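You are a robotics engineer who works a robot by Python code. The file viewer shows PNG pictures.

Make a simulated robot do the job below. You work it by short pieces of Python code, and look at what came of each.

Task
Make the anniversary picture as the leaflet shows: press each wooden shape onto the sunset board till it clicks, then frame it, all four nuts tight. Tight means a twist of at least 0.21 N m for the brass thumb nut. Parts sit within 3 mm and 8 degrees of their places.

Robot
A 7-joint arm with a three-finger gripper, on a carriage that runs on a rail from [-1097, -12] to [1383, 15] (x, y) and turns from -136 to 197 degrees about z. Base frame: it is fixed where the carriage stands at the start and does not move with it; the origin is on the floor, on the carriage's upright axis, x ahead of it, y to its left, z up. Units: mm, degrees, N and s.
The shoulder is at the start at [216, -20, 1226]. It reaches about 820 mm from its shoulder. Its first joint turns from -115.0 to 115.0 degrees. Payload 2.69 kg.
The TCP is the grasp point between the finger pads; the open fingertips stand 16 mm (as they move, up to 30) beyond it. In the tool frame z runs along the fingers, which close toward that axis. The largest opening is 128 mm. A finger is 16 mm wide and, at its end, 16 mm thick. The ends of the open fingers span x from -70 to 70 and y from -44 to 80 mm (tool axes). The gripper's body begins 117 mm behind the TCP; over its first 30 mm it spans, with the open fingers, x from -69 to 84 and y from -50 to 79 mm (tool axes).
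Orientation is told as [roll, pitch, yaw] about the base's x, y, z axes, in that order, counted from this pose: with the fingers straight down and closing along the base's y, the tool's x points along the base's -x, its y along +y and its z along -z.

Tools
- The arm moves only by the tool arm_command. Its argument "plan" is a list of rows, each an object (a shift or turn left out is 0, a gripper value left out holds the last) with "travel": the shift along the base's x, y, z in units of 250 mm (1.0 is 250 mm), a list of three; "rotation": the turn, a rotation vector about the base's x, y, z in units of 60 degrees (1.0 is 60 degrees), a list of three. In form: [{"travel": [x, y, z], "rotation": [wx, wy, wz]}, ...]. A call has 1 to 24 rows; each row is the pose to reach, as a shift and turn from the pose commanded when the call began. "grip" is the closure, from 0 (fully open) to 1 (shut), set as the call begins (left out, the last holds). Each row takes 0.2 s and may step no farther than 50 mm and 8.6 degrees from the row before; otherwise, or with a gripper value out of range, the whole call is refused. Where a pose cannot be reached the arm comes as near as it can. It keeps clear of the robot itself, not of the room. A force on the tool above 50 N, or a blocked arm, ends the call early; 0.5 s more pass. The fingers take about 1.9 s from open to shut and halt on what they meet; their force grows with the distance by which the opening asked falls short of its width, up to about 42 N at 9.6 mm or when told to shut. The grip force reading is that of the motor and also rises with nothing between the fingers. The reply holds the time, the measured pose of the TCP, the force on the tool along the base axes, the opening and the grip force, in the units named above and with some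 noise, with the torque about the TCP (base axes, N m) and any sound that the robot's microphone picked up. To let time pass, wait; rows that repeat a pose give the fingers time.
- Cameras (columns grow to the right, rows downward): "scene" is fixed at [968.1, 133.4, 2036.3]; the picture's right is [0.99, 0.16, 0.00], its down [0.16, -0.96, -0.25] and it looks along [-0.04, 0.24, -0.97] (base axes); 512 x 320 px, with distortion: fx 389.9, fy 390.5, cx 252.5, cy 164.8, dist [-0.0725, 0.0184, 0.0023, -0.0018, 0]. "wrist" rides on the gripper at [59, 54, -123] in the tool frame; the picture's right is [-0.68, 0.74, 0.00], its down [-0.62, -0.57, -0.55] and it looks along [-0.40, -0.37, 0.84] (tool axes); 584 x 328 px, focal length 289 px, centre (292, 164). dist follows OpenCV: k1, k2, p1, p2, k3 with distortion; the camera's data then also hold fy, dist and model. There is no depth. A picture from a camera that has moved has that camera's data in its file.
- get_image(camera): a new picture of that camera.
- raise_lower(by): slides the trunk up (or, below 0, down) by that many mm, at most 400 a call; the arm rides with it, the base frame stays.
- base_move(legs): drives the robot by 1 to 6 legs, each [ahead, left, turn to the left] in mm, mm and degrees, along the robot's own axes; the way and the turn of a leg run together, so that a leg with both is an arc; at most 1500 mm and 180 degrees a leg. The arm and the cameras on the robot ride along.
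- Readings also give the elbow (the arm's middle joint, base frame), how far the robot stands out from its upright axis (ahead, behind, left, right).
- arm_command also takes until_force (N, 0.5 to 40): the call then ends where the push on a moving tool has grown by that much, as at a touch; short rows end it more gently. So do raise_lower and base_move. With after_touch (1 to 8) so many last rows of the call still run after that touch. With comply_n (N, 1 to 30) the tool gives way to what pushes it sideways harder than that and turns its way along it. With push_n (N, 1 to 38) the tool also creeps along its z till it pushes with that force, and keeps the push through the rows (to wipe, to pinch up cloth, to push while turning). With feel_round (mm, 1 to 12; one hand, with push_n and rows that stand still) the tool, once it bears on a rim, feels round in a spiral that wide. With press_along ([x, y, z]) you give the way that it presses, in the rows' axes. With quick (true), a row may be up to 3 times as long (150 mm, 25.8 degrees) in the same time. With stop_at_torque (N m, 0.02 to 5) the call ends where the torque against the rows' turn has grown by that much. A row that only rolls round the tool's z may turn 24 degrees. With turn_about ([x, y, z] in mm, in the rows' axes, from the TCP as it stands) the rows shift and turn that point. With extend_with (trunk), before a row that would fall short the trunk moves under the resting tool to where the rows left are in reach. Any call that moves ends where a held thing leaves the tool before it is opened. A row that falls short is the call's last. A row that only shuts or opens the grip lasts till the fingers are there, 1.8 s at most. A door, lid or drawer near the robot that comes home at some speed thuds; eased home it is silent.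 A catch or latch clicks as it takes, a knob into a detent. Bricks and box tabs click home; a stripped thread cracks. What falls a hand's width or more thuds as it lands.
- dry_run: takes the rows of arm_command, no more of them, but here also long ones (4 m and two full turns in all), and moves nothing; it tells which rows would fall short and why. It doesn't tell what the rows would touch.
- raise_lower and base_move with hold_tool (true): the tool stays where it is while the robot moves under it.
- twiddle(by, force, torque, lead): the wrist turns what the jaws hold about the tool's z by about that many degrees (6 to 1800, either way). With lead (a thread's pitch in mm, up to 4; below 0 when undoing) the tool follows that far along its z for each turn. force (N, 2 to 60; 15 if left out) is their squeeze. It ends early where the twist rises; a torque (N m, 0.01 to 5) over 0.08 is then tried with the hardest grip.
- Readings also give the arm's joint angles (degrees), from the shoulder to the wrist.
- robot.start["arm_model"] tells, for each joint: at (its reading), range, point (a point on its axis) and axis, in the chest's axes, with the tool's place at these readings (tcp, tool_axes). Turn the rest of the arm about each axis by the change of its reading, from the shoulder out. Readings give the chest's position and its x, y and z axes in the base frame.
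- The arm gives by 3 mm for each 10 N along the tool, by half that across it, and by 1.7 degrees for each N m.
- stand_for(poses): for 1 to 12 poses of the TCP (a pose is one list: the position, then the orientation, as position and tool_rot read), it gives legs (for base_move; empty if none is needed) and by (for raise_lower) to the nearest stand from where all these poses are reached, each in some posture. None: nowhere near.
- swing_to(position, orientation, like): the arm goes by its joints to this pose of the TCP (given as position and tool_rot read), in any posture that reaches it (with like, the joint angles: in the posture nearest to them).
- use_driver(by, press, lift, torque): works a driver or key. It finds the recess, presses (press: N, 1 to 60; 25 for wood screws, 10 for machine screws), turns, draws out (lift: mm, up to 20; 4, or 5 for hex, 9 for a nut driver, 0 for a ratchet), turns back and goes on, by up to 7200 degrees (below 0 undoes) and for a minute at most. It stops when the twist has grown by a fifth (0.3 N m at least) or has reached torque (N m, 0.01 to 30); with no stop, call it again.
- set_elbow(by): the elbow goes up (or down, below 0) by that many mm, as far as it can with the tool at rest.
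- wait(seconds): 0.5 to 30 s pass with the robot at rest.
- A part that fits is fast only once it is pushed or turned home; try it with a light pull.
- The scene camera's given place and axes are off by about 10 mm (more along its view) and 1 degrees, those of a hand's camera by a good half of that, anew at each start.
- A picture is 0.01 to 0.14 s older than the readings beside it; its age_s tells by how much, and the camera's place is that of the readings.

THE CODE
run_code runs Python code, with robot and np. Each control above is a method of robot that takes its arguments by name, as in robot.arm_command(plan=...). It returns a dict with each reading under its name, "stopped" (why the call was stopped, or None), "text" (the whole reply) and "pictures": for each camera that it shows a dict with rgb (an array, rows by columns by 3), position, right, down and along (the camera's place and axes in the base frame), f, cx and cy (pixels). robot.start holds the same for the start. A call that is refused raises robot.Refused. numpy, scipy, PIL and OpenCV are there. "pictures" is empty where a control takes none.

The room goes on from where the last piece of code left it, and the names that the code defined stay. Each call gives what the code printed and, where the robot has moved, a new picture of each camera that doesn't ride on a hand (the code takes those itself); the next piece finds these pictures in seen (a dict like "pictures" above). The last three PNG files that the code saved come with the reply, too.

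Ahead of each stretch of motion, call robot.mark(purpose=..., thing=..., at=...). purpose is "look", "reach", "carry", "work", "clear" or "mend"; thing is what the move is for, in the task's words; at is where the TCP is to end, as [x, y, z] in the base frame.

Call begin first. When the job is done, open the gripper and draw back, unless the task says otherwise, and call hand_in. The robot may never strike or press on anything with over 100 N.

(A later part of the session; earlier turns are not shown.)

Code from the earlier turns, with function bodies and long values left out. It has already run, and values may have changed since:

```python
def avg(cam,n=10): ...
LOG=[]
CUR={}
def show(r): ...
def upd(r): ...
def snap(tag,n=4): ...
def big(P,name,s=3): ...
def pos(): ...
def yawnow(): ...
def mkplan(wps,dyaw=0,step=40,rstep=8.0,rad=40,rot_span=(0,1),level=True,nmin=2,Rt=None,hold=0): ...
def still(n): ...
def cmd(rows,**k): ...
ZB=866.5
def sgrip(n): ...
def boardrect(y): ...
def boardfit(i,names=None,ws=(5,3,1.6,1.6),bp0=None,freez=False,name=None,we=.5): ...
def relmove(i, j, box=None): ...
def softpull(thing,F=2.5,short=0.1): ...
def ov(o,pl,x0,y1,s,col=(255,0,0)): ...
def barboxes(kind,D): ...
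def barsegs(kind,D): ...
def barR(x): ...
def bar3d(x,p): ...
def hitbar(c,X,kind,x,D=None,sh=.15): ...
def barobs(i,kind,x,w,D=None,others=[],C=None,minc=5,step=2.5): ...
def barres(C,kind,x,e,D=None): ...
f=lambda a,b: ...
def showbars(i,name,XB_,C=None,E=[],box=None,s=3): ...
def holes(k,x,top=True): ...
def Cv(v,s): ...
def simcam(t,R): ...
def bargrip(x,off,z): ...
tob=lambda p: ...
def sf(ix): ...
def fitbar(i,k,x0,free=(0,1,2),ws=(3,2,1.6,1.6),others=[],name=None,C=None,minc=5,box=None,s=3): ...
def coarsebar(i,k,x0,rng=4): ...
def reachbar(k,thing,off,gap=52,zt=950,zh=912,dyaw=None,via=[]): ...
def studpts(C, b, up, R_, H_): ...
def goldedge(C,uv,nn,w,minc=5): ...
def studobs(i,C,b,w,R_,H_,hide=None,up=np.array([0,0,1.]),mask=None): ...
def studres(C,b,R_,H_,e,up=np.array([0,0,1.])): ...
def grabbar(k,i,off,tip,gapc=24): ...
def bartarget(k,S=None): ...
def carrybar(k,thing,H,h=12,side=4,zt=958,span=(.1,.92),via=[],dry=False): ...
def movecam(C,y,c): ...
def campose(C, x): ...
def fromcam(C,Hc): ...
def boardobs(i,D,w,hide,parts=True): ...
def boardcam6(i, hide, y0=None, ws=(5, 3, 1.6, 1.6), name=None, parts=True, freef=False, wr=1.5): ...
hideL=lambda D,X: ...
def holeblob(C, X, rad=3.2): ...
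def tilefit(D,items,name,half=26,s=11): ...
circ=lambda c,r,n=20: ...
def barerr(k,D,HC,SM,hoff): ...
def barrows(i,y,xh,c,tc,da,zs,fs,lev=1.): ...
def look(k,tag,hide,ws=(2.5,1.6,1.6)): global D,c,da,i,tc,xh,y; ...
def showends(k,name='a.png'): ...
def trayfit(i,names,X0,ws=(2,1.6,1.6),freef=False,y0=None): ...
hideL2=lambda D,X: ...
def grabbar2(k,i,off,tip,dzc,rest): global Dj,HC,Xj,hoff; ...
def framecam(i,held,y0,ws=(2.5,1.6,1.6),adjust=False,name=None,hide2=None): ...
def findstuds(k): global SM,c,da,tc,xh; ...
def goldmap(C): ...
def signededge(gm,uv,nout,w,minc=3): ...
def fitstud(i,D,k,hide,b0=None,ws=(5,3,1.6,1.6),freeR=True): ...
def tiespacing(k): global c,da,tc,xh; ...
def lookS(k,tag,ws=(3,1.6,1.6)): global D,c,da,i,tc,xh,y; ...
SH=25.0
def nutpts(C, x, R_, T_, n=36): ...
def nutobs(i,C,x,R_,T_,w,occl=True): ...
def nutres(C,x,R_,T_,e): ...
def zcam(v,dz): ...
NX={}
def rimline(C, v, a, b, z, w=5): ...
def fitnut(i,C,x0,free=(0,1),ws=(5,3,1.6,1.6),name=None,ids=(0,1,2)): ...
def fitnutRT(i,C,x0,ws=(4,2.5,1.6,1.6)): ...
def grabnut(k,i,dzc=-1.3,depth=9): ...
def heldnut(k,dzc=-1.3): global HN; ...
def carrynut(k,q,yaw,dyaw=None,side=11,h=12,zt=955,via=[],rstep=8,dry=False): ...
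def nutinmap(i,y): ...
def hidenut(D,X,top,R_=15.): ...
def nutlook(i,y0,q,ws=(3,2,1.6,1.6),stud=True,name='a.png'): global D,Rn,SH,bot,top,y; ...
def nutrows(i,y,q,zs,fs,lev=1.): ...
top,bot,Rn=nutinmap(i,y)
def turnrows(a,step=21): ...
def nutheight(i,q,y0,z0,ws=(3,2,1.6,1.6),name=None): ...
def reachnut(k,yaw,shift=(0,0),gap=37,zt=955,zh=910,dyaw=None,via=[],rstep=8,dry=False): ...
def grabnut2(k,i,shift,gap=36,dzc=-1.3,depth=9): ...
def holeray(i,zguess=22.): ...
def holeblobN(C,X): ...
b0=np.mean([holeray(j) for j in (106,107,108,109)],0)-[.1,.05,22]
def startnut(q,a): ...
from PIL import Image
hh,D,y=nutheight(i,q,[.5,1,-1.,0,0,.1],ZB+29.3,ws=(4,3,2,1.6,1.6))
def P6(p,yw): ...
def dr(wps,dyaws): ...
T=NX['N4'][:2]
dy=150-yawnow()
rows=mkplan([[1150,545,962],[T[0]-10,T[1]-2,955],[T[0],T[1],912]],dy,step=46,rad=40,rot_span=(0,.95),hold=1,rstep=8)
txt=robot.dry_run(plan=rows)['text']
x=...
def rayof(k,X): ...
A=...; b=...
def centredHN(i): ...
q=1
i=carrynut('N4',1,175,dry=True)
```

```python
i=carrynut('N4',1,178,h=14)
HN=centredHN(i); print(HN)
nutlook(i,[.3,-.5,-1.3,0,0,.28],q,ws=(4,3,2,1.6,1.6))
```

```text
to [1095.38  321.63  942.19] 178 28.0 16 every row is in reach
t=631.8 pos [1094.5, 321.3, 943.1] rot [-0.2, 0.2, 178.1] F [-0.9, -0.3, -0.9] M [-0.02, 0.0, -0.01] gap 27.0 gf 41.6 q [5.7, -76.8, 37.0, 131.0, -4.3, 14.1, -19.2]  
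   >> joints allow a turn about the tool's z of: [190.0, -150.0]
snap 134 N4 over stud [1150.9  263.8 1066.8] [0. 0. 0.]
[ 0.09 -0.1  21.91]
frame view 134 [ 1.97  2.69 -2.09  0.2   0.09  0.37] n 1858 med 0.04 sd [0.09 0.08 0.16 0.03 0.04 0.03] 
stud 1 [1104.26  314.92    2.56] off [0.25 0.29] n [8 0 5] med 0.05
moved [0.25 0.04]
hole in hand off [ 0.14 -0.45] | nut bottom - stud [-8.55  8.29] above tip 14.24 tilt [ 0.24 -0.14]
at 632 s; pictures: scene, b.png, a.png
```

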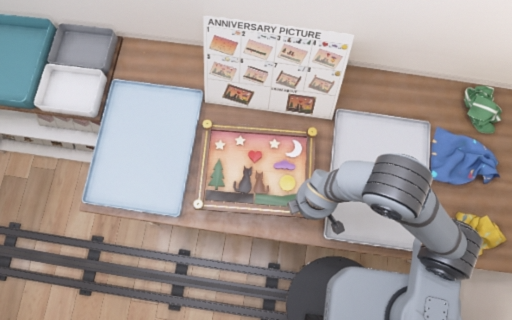

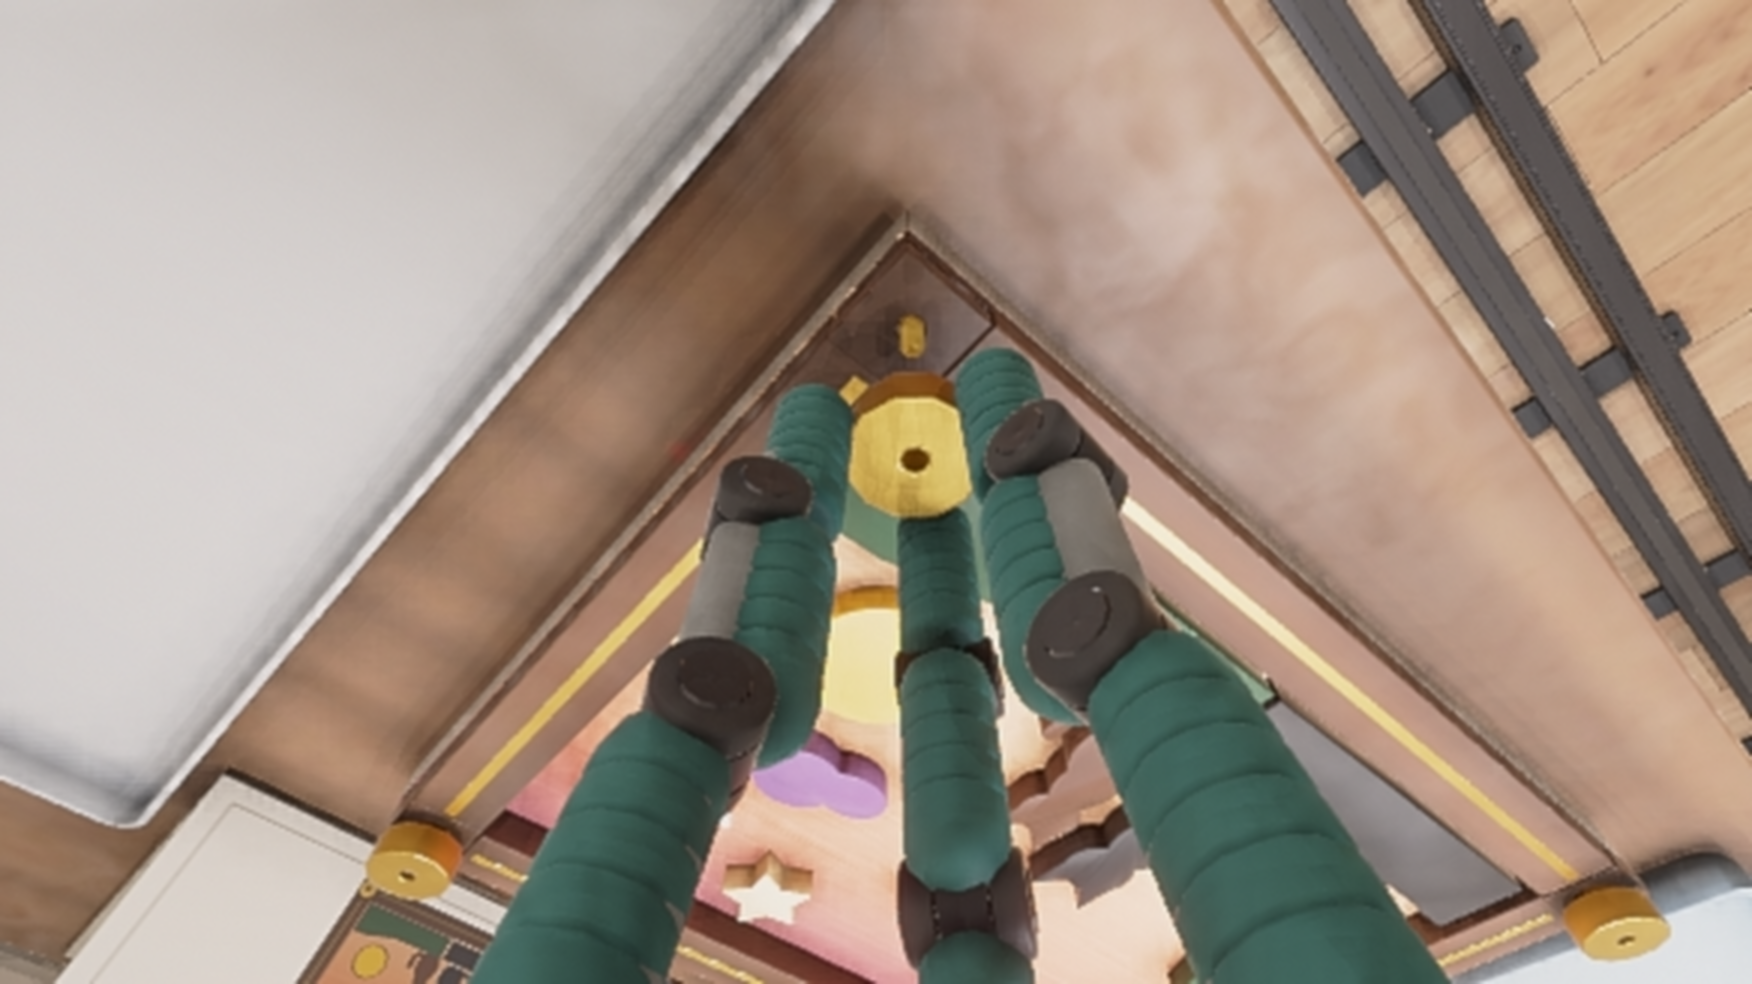

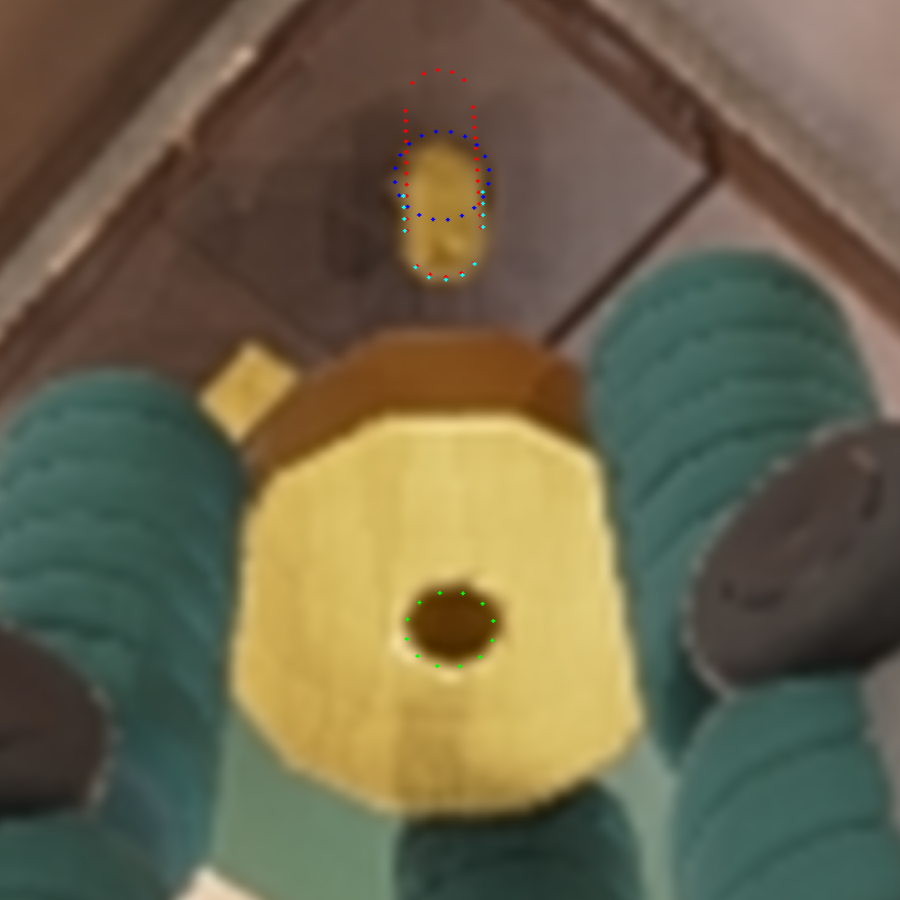

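```python
dz=bot[2]-(ZB+SH+5)
cmd(nutrows(i,y,q,[-dz*.15,-dz*.5,-dz*.85,-dz,-dz],[.45,.9,1,1,1],lev=.5))
P=snap('N4 at tip',5); i=len(LOG)-1; nutlook(i,y,q,stud=False)
```

```text
t=632.9 pos [1104.1, 312.5, 932.4] rot [-0.2, 0.1, 178.1] F [-0.2, 0.2, -0.1] M [-0.01, 0.0, 0.01] gap 27.0 gf 41.9 q [6.9, -78.9, 38.5, 132.9, -3.4, 10.1, -17.1]  
   >> joints allow a turn about the tool's z of: [190.0, -310.0]
snap 135 N4 at tip [1161.8  256.  1057.4] [0. 0. 0.]
frame view 135 [ 1.02  2.96 -1.07  0.06  0.06  0.33] n 1786 med 0.02 sd [0.19 0.2  0.23 0.04 0.04 0.06] 
hole in hand off [ 0.1  -0.45] | nut bottom - stud [0.62 0.42] above tip 5.34 tilt [ 0.19 -0.08]
at 633 s; pictures: scene, a.png
```

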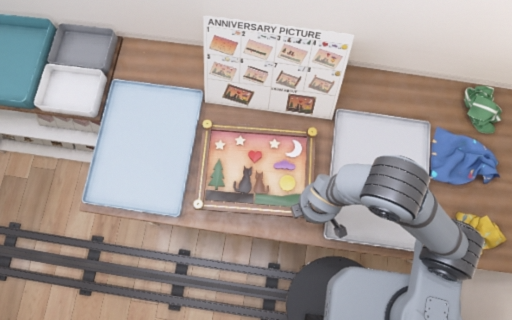

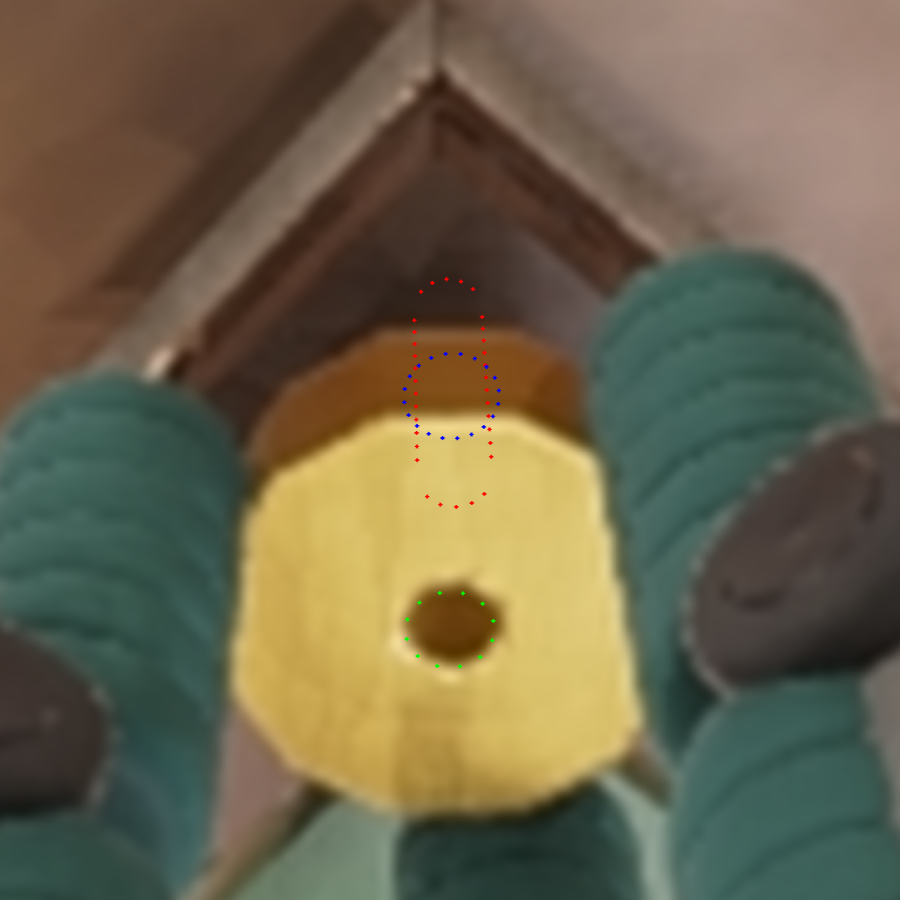

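```python
r=cmd(nutrows(i,y,q,[-.5,-1.5,-2.6,-3.8,-5.2,-6.6,-8,-9.5,-11,-12.5,-14,-15.5],[1]*12,lev=0),until_force=3.5)
P=snap('N4 on thread',5); i=len(LOG)-1; nutlook(i,y,q,stud=False)
```

```text
t=634.8 pos [1103.0, 313.3, 930.4] rot [-0.2, 0.1, 178.1] F [-0.7, 1.1, 0.2] M [0.04, 0.0, 0.0] gap 27.0 gf 42.1 q [6.9, -79.1, 39.4, 132.7, -3.4, 9.3, -16.5] STOP stopped in row 7: the force on the tool changed by as much as was asked; the commanded pose now lies on the row's line, as far along as the tool got
   >> joints allow a turn about the tool's z of: [190.0, -310.0]
   >> stopped in row 7: the force on the tool changed by as much as was asked; the commanded pose now lies on the row's line, as far along as the tool got
snap 136 N4 on thread [1160.2  254.2 1053.2] [0. 0. 0.]
frame view 136 [ 1.86  3.02 -1.69  0.05  0.07  0.44] n 1786 med 0.02 sd [0.22 0.16 0.23 0.04 0.04 0.05] 
hole in hand off [ 0.09 -0.47] | nut bottom - stud [ 0.2  -0.12] above tip 1.55 tilt [ 0.14 -0.1 ]
at 635 s; pictures: scene, a.png
```

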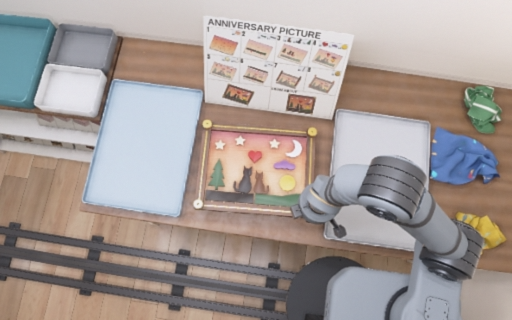

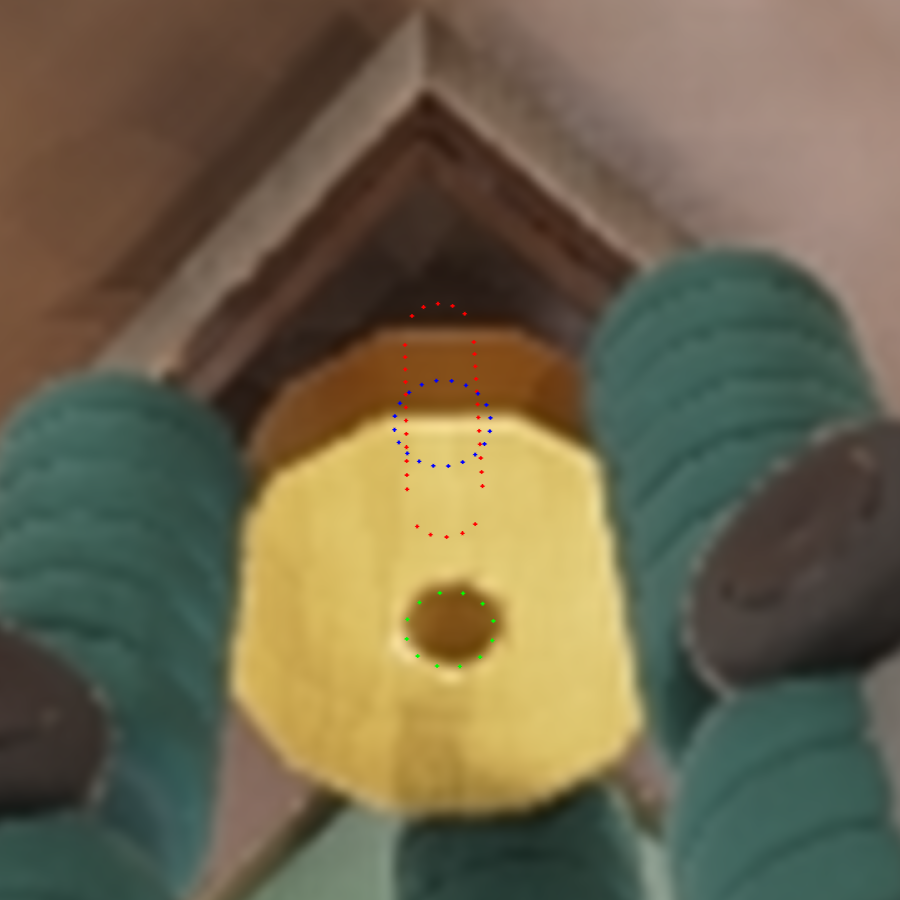

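```python
print(len(LOG),LOG[-1]['tag'],CUR['time'],CUR['position'],CUR['finger_gap'],q,HN)
P=snap('N4 check',5); i=len(LOG)-1; nutlook(i,y,q,stud=False); big(P,'b.png',3)
```

```text
137 N4 on thread 634.8 [1103.0, 313.3, 930.4] 27.0 1 [ 0.09 -0.1  21.91]
snap 137 N4 check [1160.2  254.2 1053.2] [0. 0. 0.]
frame view 137 [ 1.89  2.98 -1.66  0.06  0.07  0.44] n 1787 med 0.02 sd [0.23 0.16 0.23 0.04 0.04 0.05] 
hole in hand off [ 0.09 -0.47] | nut bottom - stud [ 0.24 -0.15] above tip 1.58 tilt [ 0.15 -0.11]
at 635 s; pictures: a.png, b.png
```

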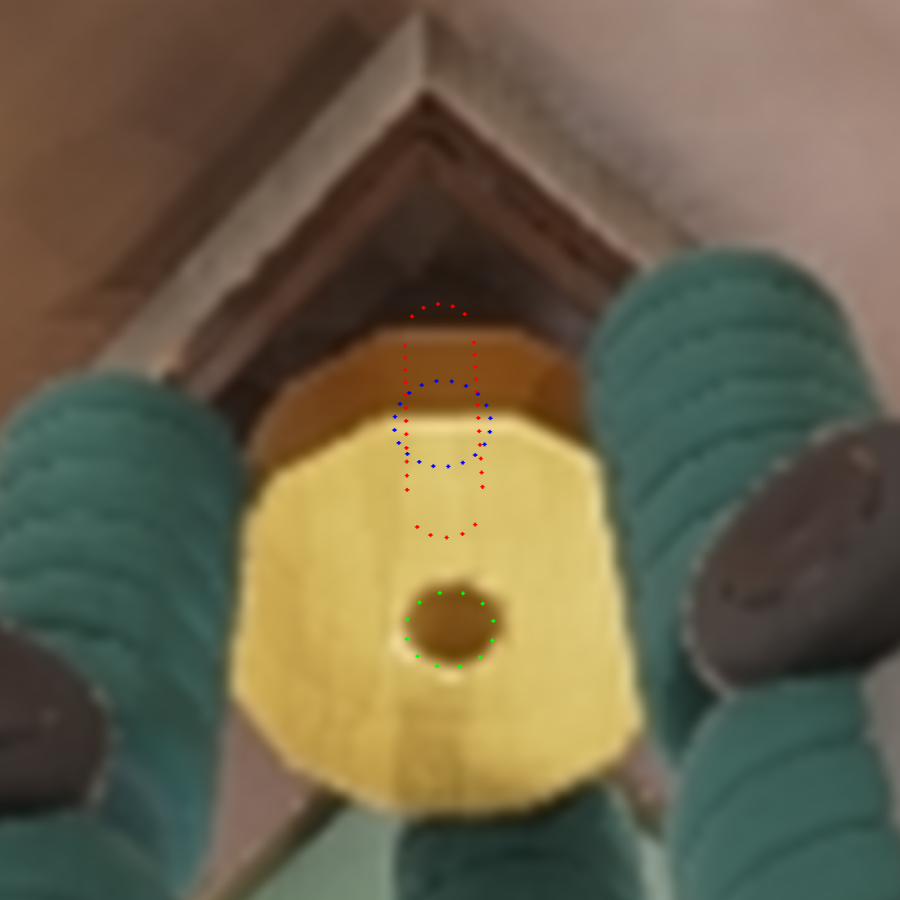

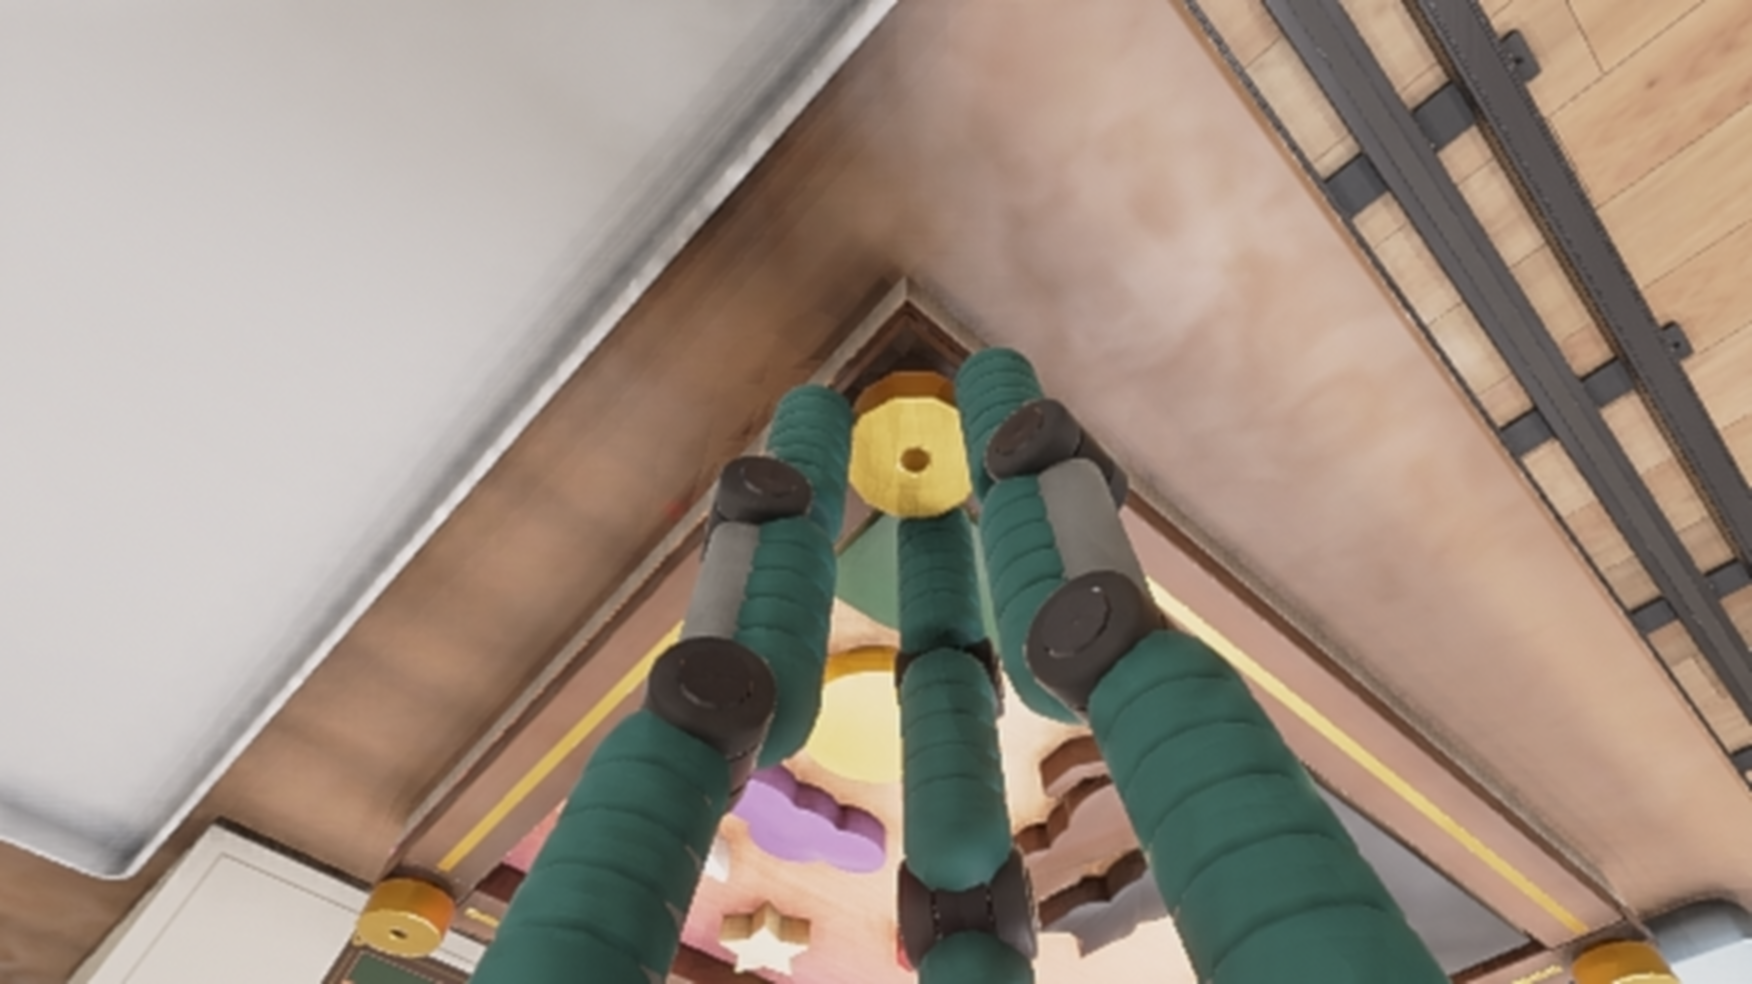

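```python
r=cmd(still(2),push_n=5,feel_round=2)
P=snap('N4 felt',5); i=len(LOG)-1; nutlook(i,y,q,stud=False)
hh,_,_=nutheight(i,q,y,ZB+33.2)
```

```text
t=641.1 pos [1102.3, 313.5, 922.0] rot [-0.1, 0.2, 178.0] F [-0.6, 0.5, -0.1] M [0.03, 0.0, 0.06] gap 27.0 gf 41.6 q [6.9, -79.2, 41.0, 132.3, -3.1, 7.8, -15.9] STOP stopped in row 2: it sank and bears again, or is held from two sides; the commanded pose is now the measured one
   >> mean force: [-0.66, 0.61, 3.31]
   >> joints allow a turn about the tool's z of: [190.0, -320.0]
   >> the tool went since the first touch: [-0.1, 0.1, 0.0]
   >> stopped in row 2: it sank and bears again, or is held from two sides; the commanded pose is now the measured one
snap 138 N4 felt [1160.6  256.4 1045.4] [0. 0. 0.]
frame view 138 [ 1.48  2.2  -1.27  0.11  0.07  0.46] n 1789 med 0.03 sd [0.15 0.11 0.19 0.04 0.04 0.04] 
hole in hand off [ 0.16 -0.49] | nut bottom - stud [-0.4   0.24] above tip -6.10 tilt [ 0.14 -0.11]
frame view 138 [ 1.48  2.2  -1.27  0.11  0.07  0.46] n 1789 med 0.03 sd [0.15 0.11 0.19 0.04 0.04 0.04] 
nut top above board 32.23 side [-0.26 -0.29] TCP-stud [-0.57  0.06] tips above bar 10.7
at 641 s; pictures: scene, a.png
```

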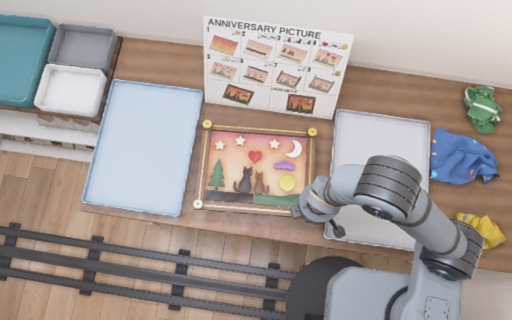

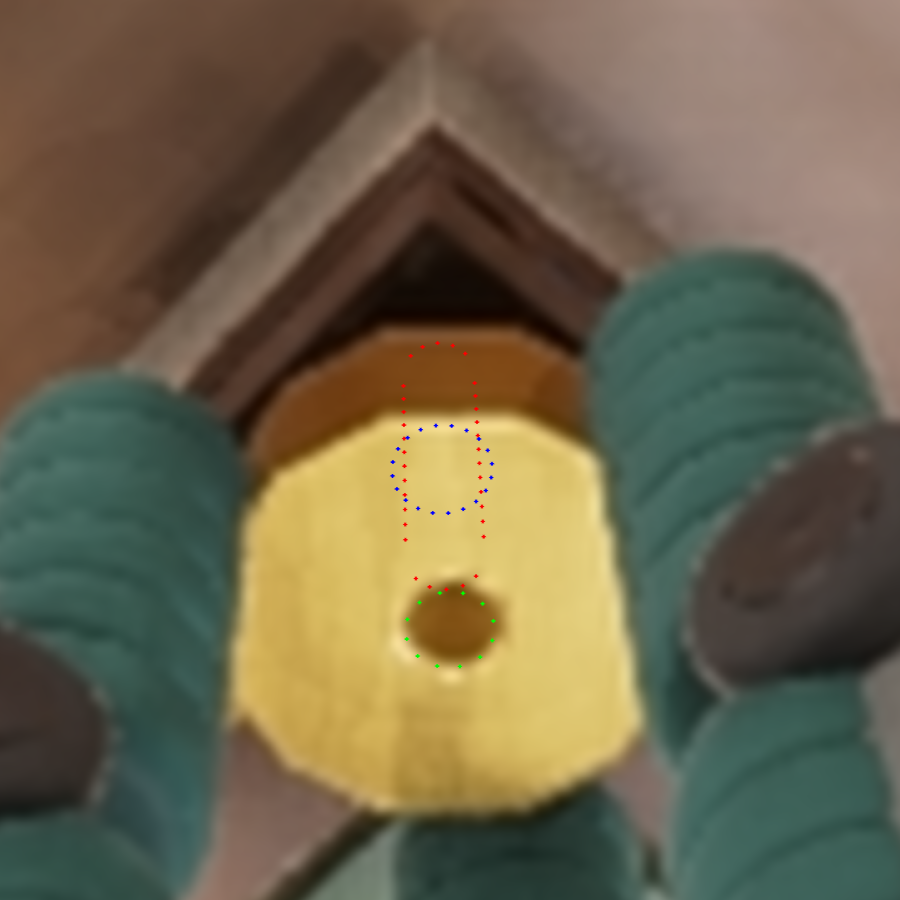

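```python
r=startnut(q,170)
P=snap('N4 turned',5); i=len(LOG)-1; big(P,'b.png',3)
hh,D,y=nutheight(i,q,[1.5,2,-1.,0,0,.35],ZB+32.4,ws=(4,3,2,1.6,1.6))
```

```text
t=643.5 pos [1103.3, 311.9, 920.9] rot [-0.1, 0.1, 7.6] F [1.8, 0.1, 2.3] M [0.0, 0.0, -0.03] gap 27.0 gf 41.7 q [8.8, -81.1, 41.4, 131.4, -1.0, 8.4, 152.1]  
   >> joints allow a turn about the tool's z of: [180.0, -320.0]
snap 139 N4 turned [1038.6  356.4 1044.3] [0. 0. 0.]
frame view 139 [-0.28  2.53 -1.66 -0.03  0.    0.36] n 1731 med 0.01 sd [0.13 0.08 0.24 0.05 0.05 0.06] 
nut top above board 31.43 side [-0.4  -0.66] TCP-stud [ 0.05 -0.84] tips above bar 9.3
at 644 s; pictures: scene, b.png
```

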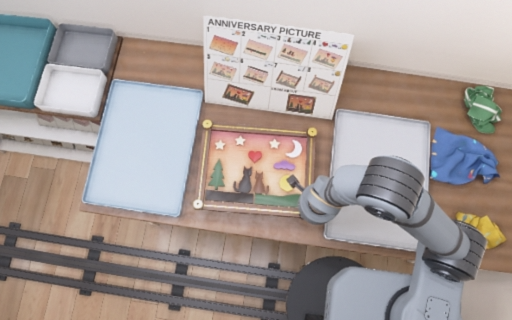

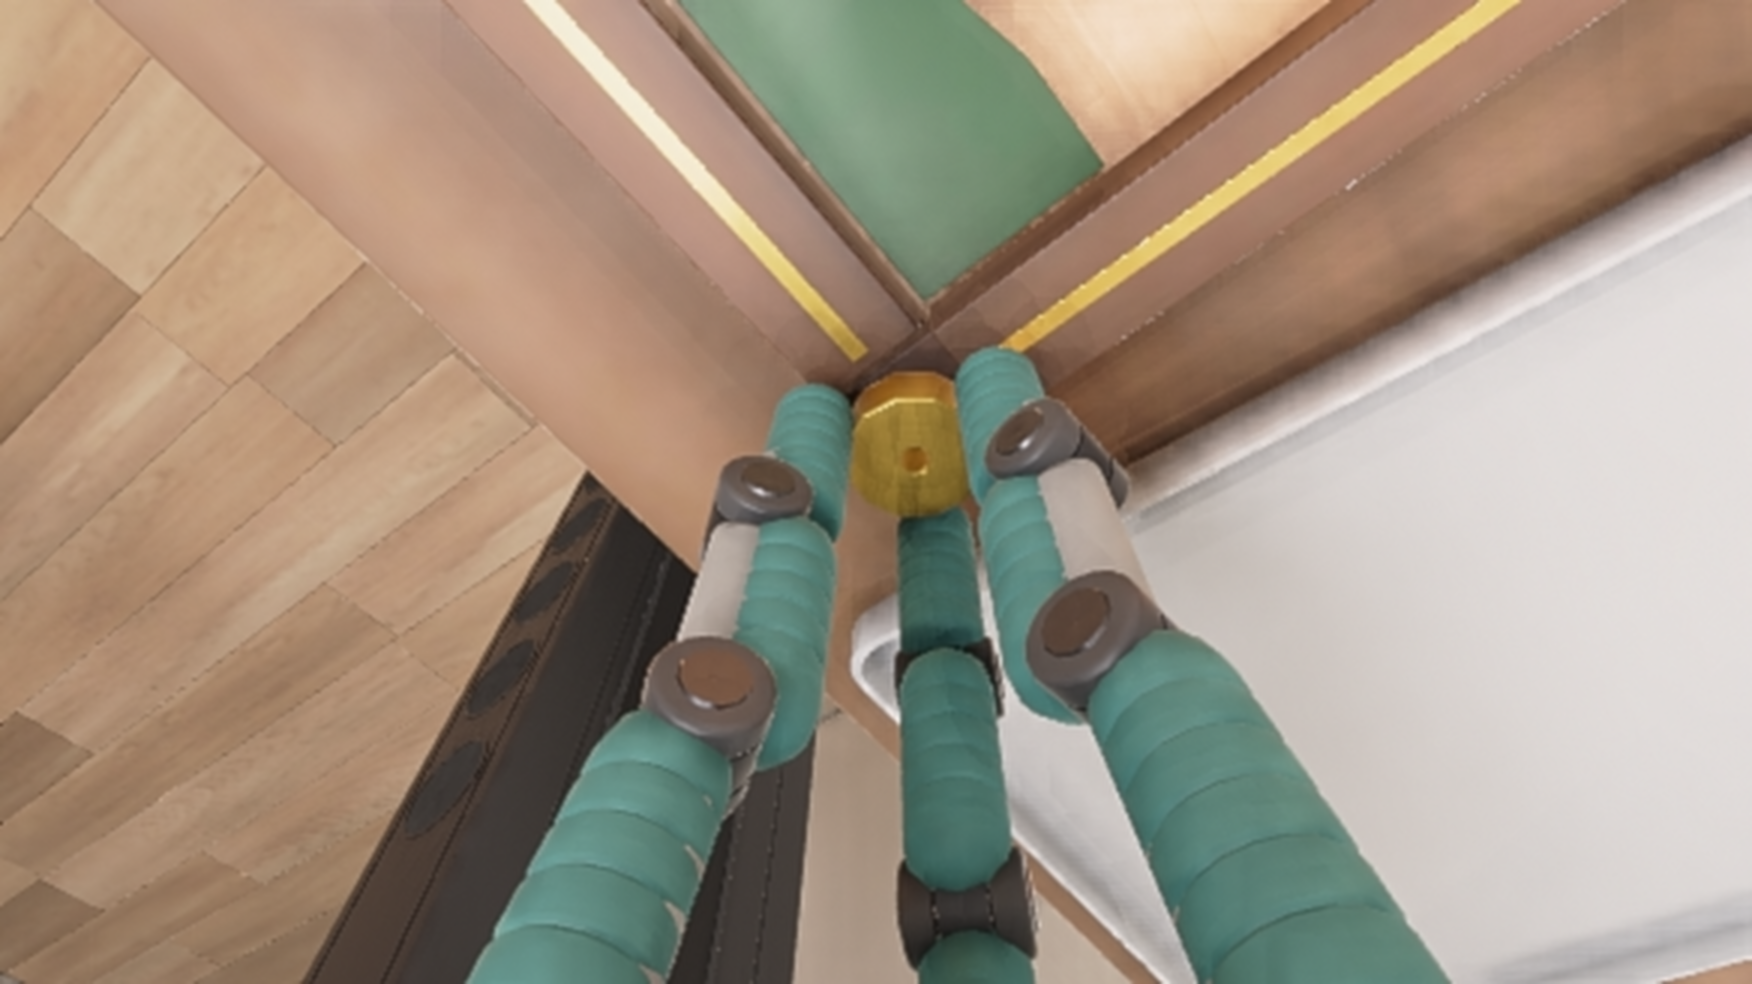

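```python
p=pos(); robot.mark(purpose='work',thing='brass thumb nut (tighten)',at=[p[0],p[1],p[2]-3])
r=upd(robot.twiddle(by=1800,force=15,torque=.29,lead=.8)); show(r)
P=snap('N4 twiddled',5); i=len(LOG)-1; big(P,'b.png',3)
hh,D,y=nutheight(i,q,[.5,2.3,-1.3,0,0,.35],ZB+30,ws=(4,3,2,1.6,1.6))
```

```text
t=701.9 pos [1103.0, 313.5, 918.4] rot [-0.2, -0.2, -153.1] F [-0.1, 1.2, -0.4] M [0.02, 0.01, 0.0] gap 40.6 gf 0.1 q [-3.1, -67.3, 40.3, 139.5, 153.6, 0.0, 160.6]  
   >> mean force: [0.13, -0.3, -0.85]
   >> fingers rolled: 1060.0
   >> strokes: 7
snap 140 N4 twiddled [1180.4  289.8 1042.2] [0. 0. 0.]
frame view 140 [ 1.15  3.15 -1.25  0.19  0.07  0.37] n 1939 med 0.04 sd [0.1  0.1  0.18 0.03 0.04 0.03] 
nut top above board 30.09 side [-0.05 -0.22] TCP-stud [-0.87  0.08] tips above bar 7.6
at 702 s; pictures: scene, b.png
```

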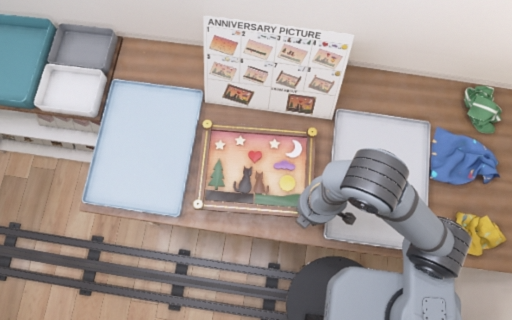

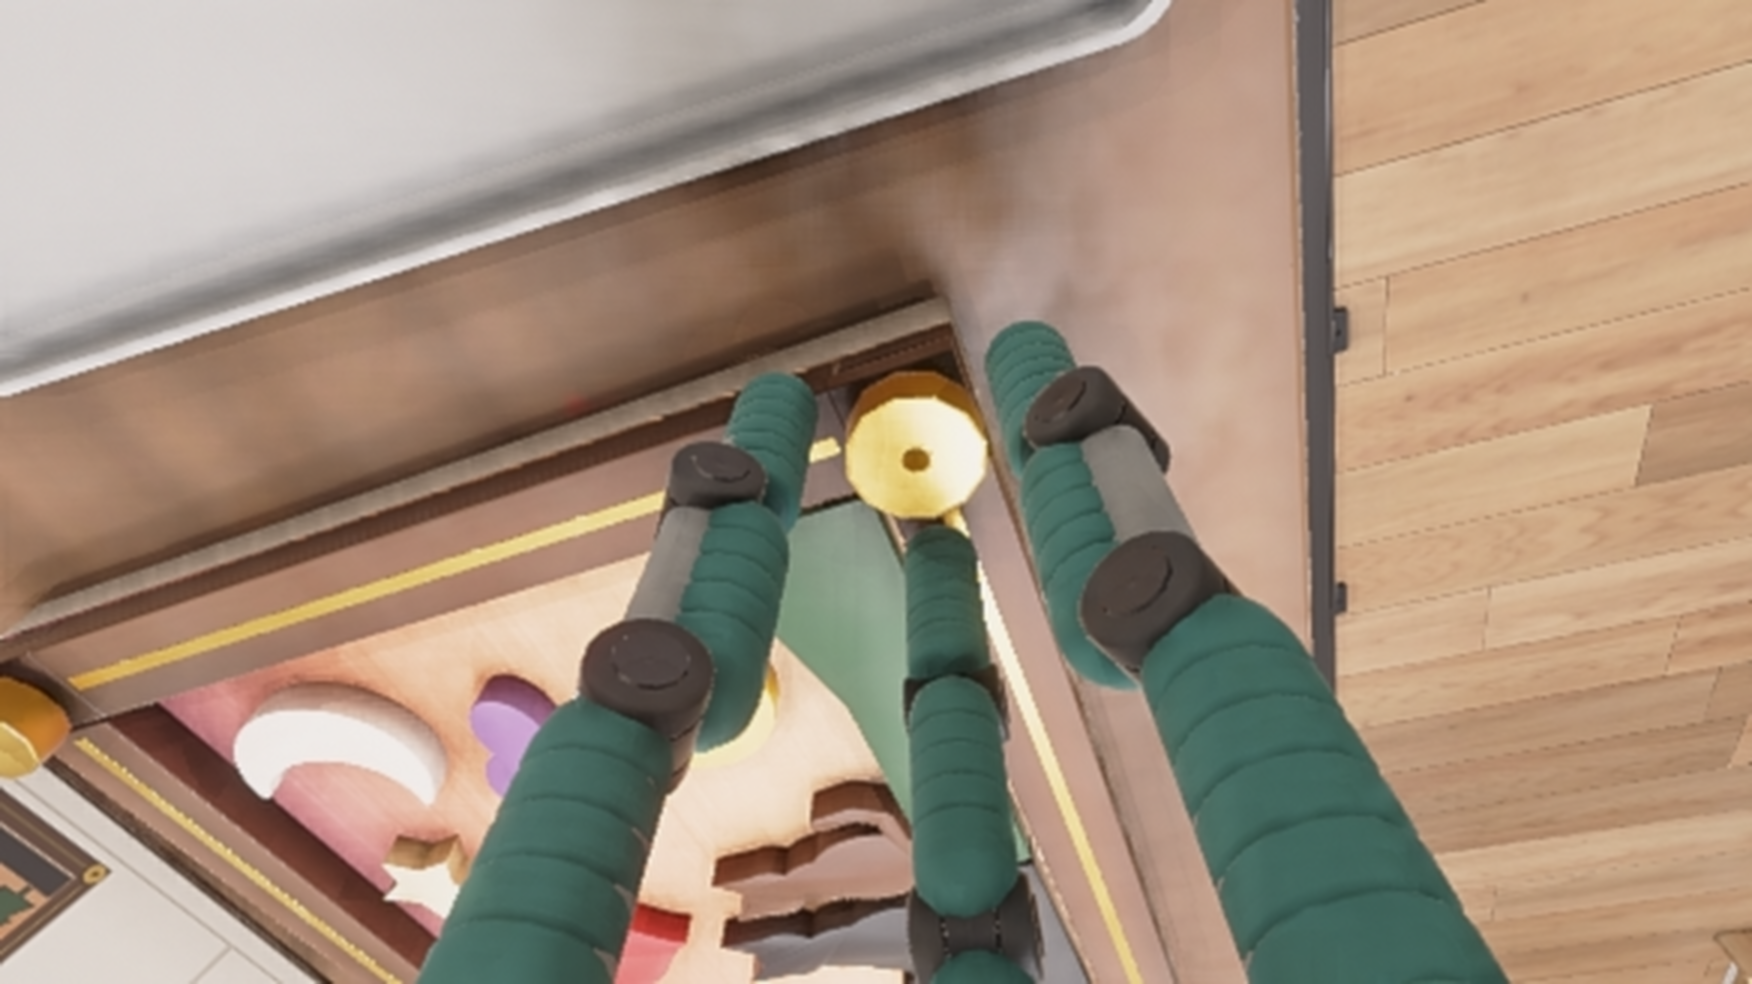

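```python
r=upd(robot.twiddle(by=1800,force=15,torque=.29,lead=.8)); show(r)
P=snap('N4 twiddled 2',5); i=len(LOG)-1; big(P,'b.png',3)
hh,D,y=nutheight(i,q,[.5,2.3,-1.3,0,0,.35],ZB+29.5,ws=(4,3,2,1.6,1.6))
```

```text
t=732.8 pos [1102.1, 312.8, 917.6] rot [0.3, 0.1, 29.9] F [0.2, 0.0, 0.2] M [0.01, 0.02, -0.02] gap 39.2 gf 0.1 q [-2.3, -68.3, 40.8, 139.0, 63.6, -0.2, 67.8] STOP the twist at the wrist rose to the torque asked for
   >> mean force: [0.08, 0.09, 0.08]
   >> fingers rolled: 233.0
   >> strokes: 4
   >> stopped: the twist at the wrist rose to the torque asked for
snap 141 N4 twiddled 2 [1025.5  329.7 1041.4] [0. 0. 0.]
frame view 141 [ 1.02  1.6  -1.75 -0.04  0.01  0.31] n 1744 med 0.01 sd [0.08 0.06 0.14 0.05 0.05 0.04] 
nut top above board 28.44 side [-0.07 -0.41] TCP-stud [-0.11  0.07] tips above bar 5.9
at 733 s; pictures: scene, b.png
```

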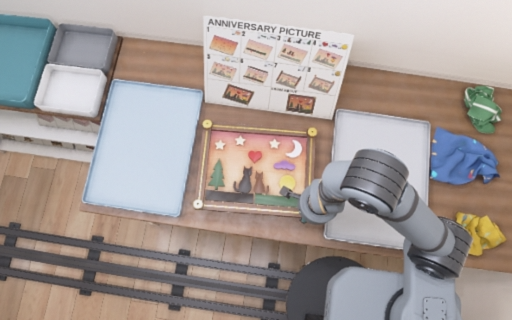

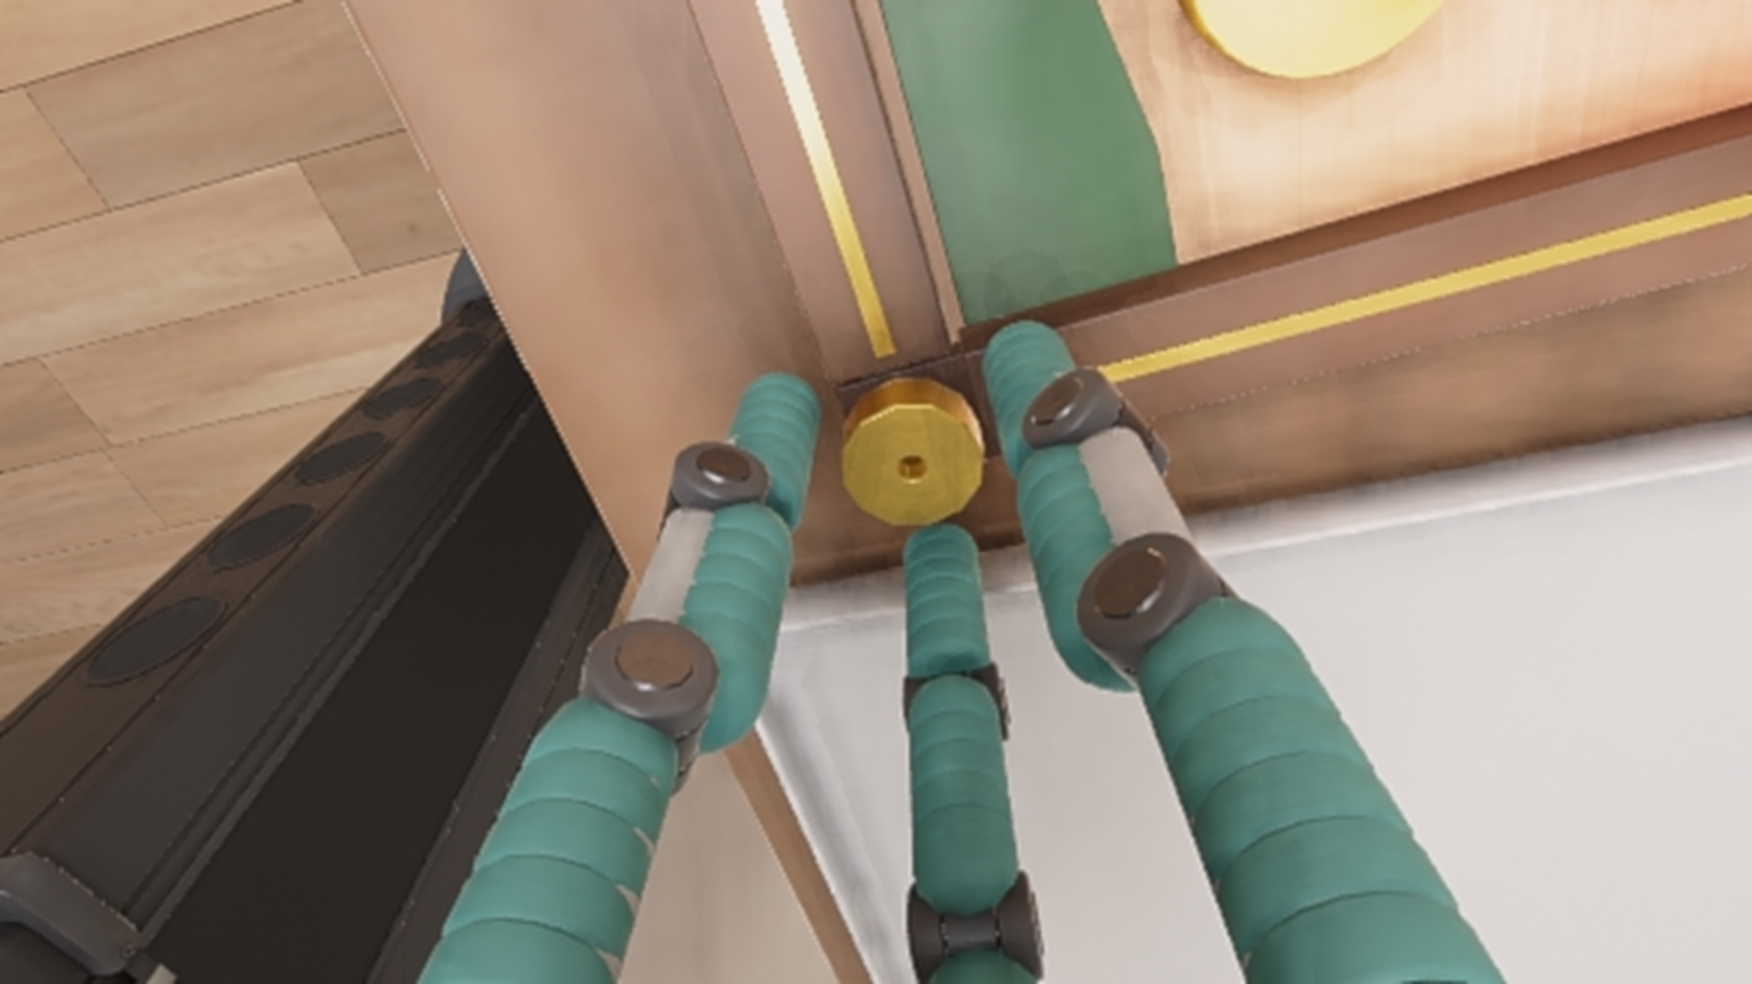

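```python
p=pos(); E=np.array([1290,450,1030.])
rows=mkplan([p+[0,0,70],E],0,step=30,rad=35,level=True,hold=1)
txt=robot.dry_run(plan=rows)['text']; print(len(rows),txt)
if 'every row' in txt:
    robot.mark(purpose='clear',thing='anniversary picture',at=E.tolist())
    cmd(rows,grip=0.)
    S=avg('scene',10); S=S if isinstance(S,np.ndarray) else S['rgb']
    im=Image.fromarray(np.clip(S,0,255).astype(np.uint8))
    im.resize((1536,960),Image.BICUBIC).save('a.png')
    im.crop((185,75,345,225)).resize((1280,1200),Image.BICUBIC).save('b.png')
```

```text
13 every row is in reach
t=736.4 pos [1290.8, 450.1, 1030.8] rot [0.1, 0.0, 30.1] F [0.6, 0.2, 0.5] M [0.02, 0.03, 0.0] gap 127.6 gf 0.1 q [30.0, -58.8, 19.3, 131.3, -8.4, 34.0, 80.5]  
   >> joints allow a turn about the tool's z of: [90.0, -250.0]
at 736 s; pictures: scene, a.png, b.png
```

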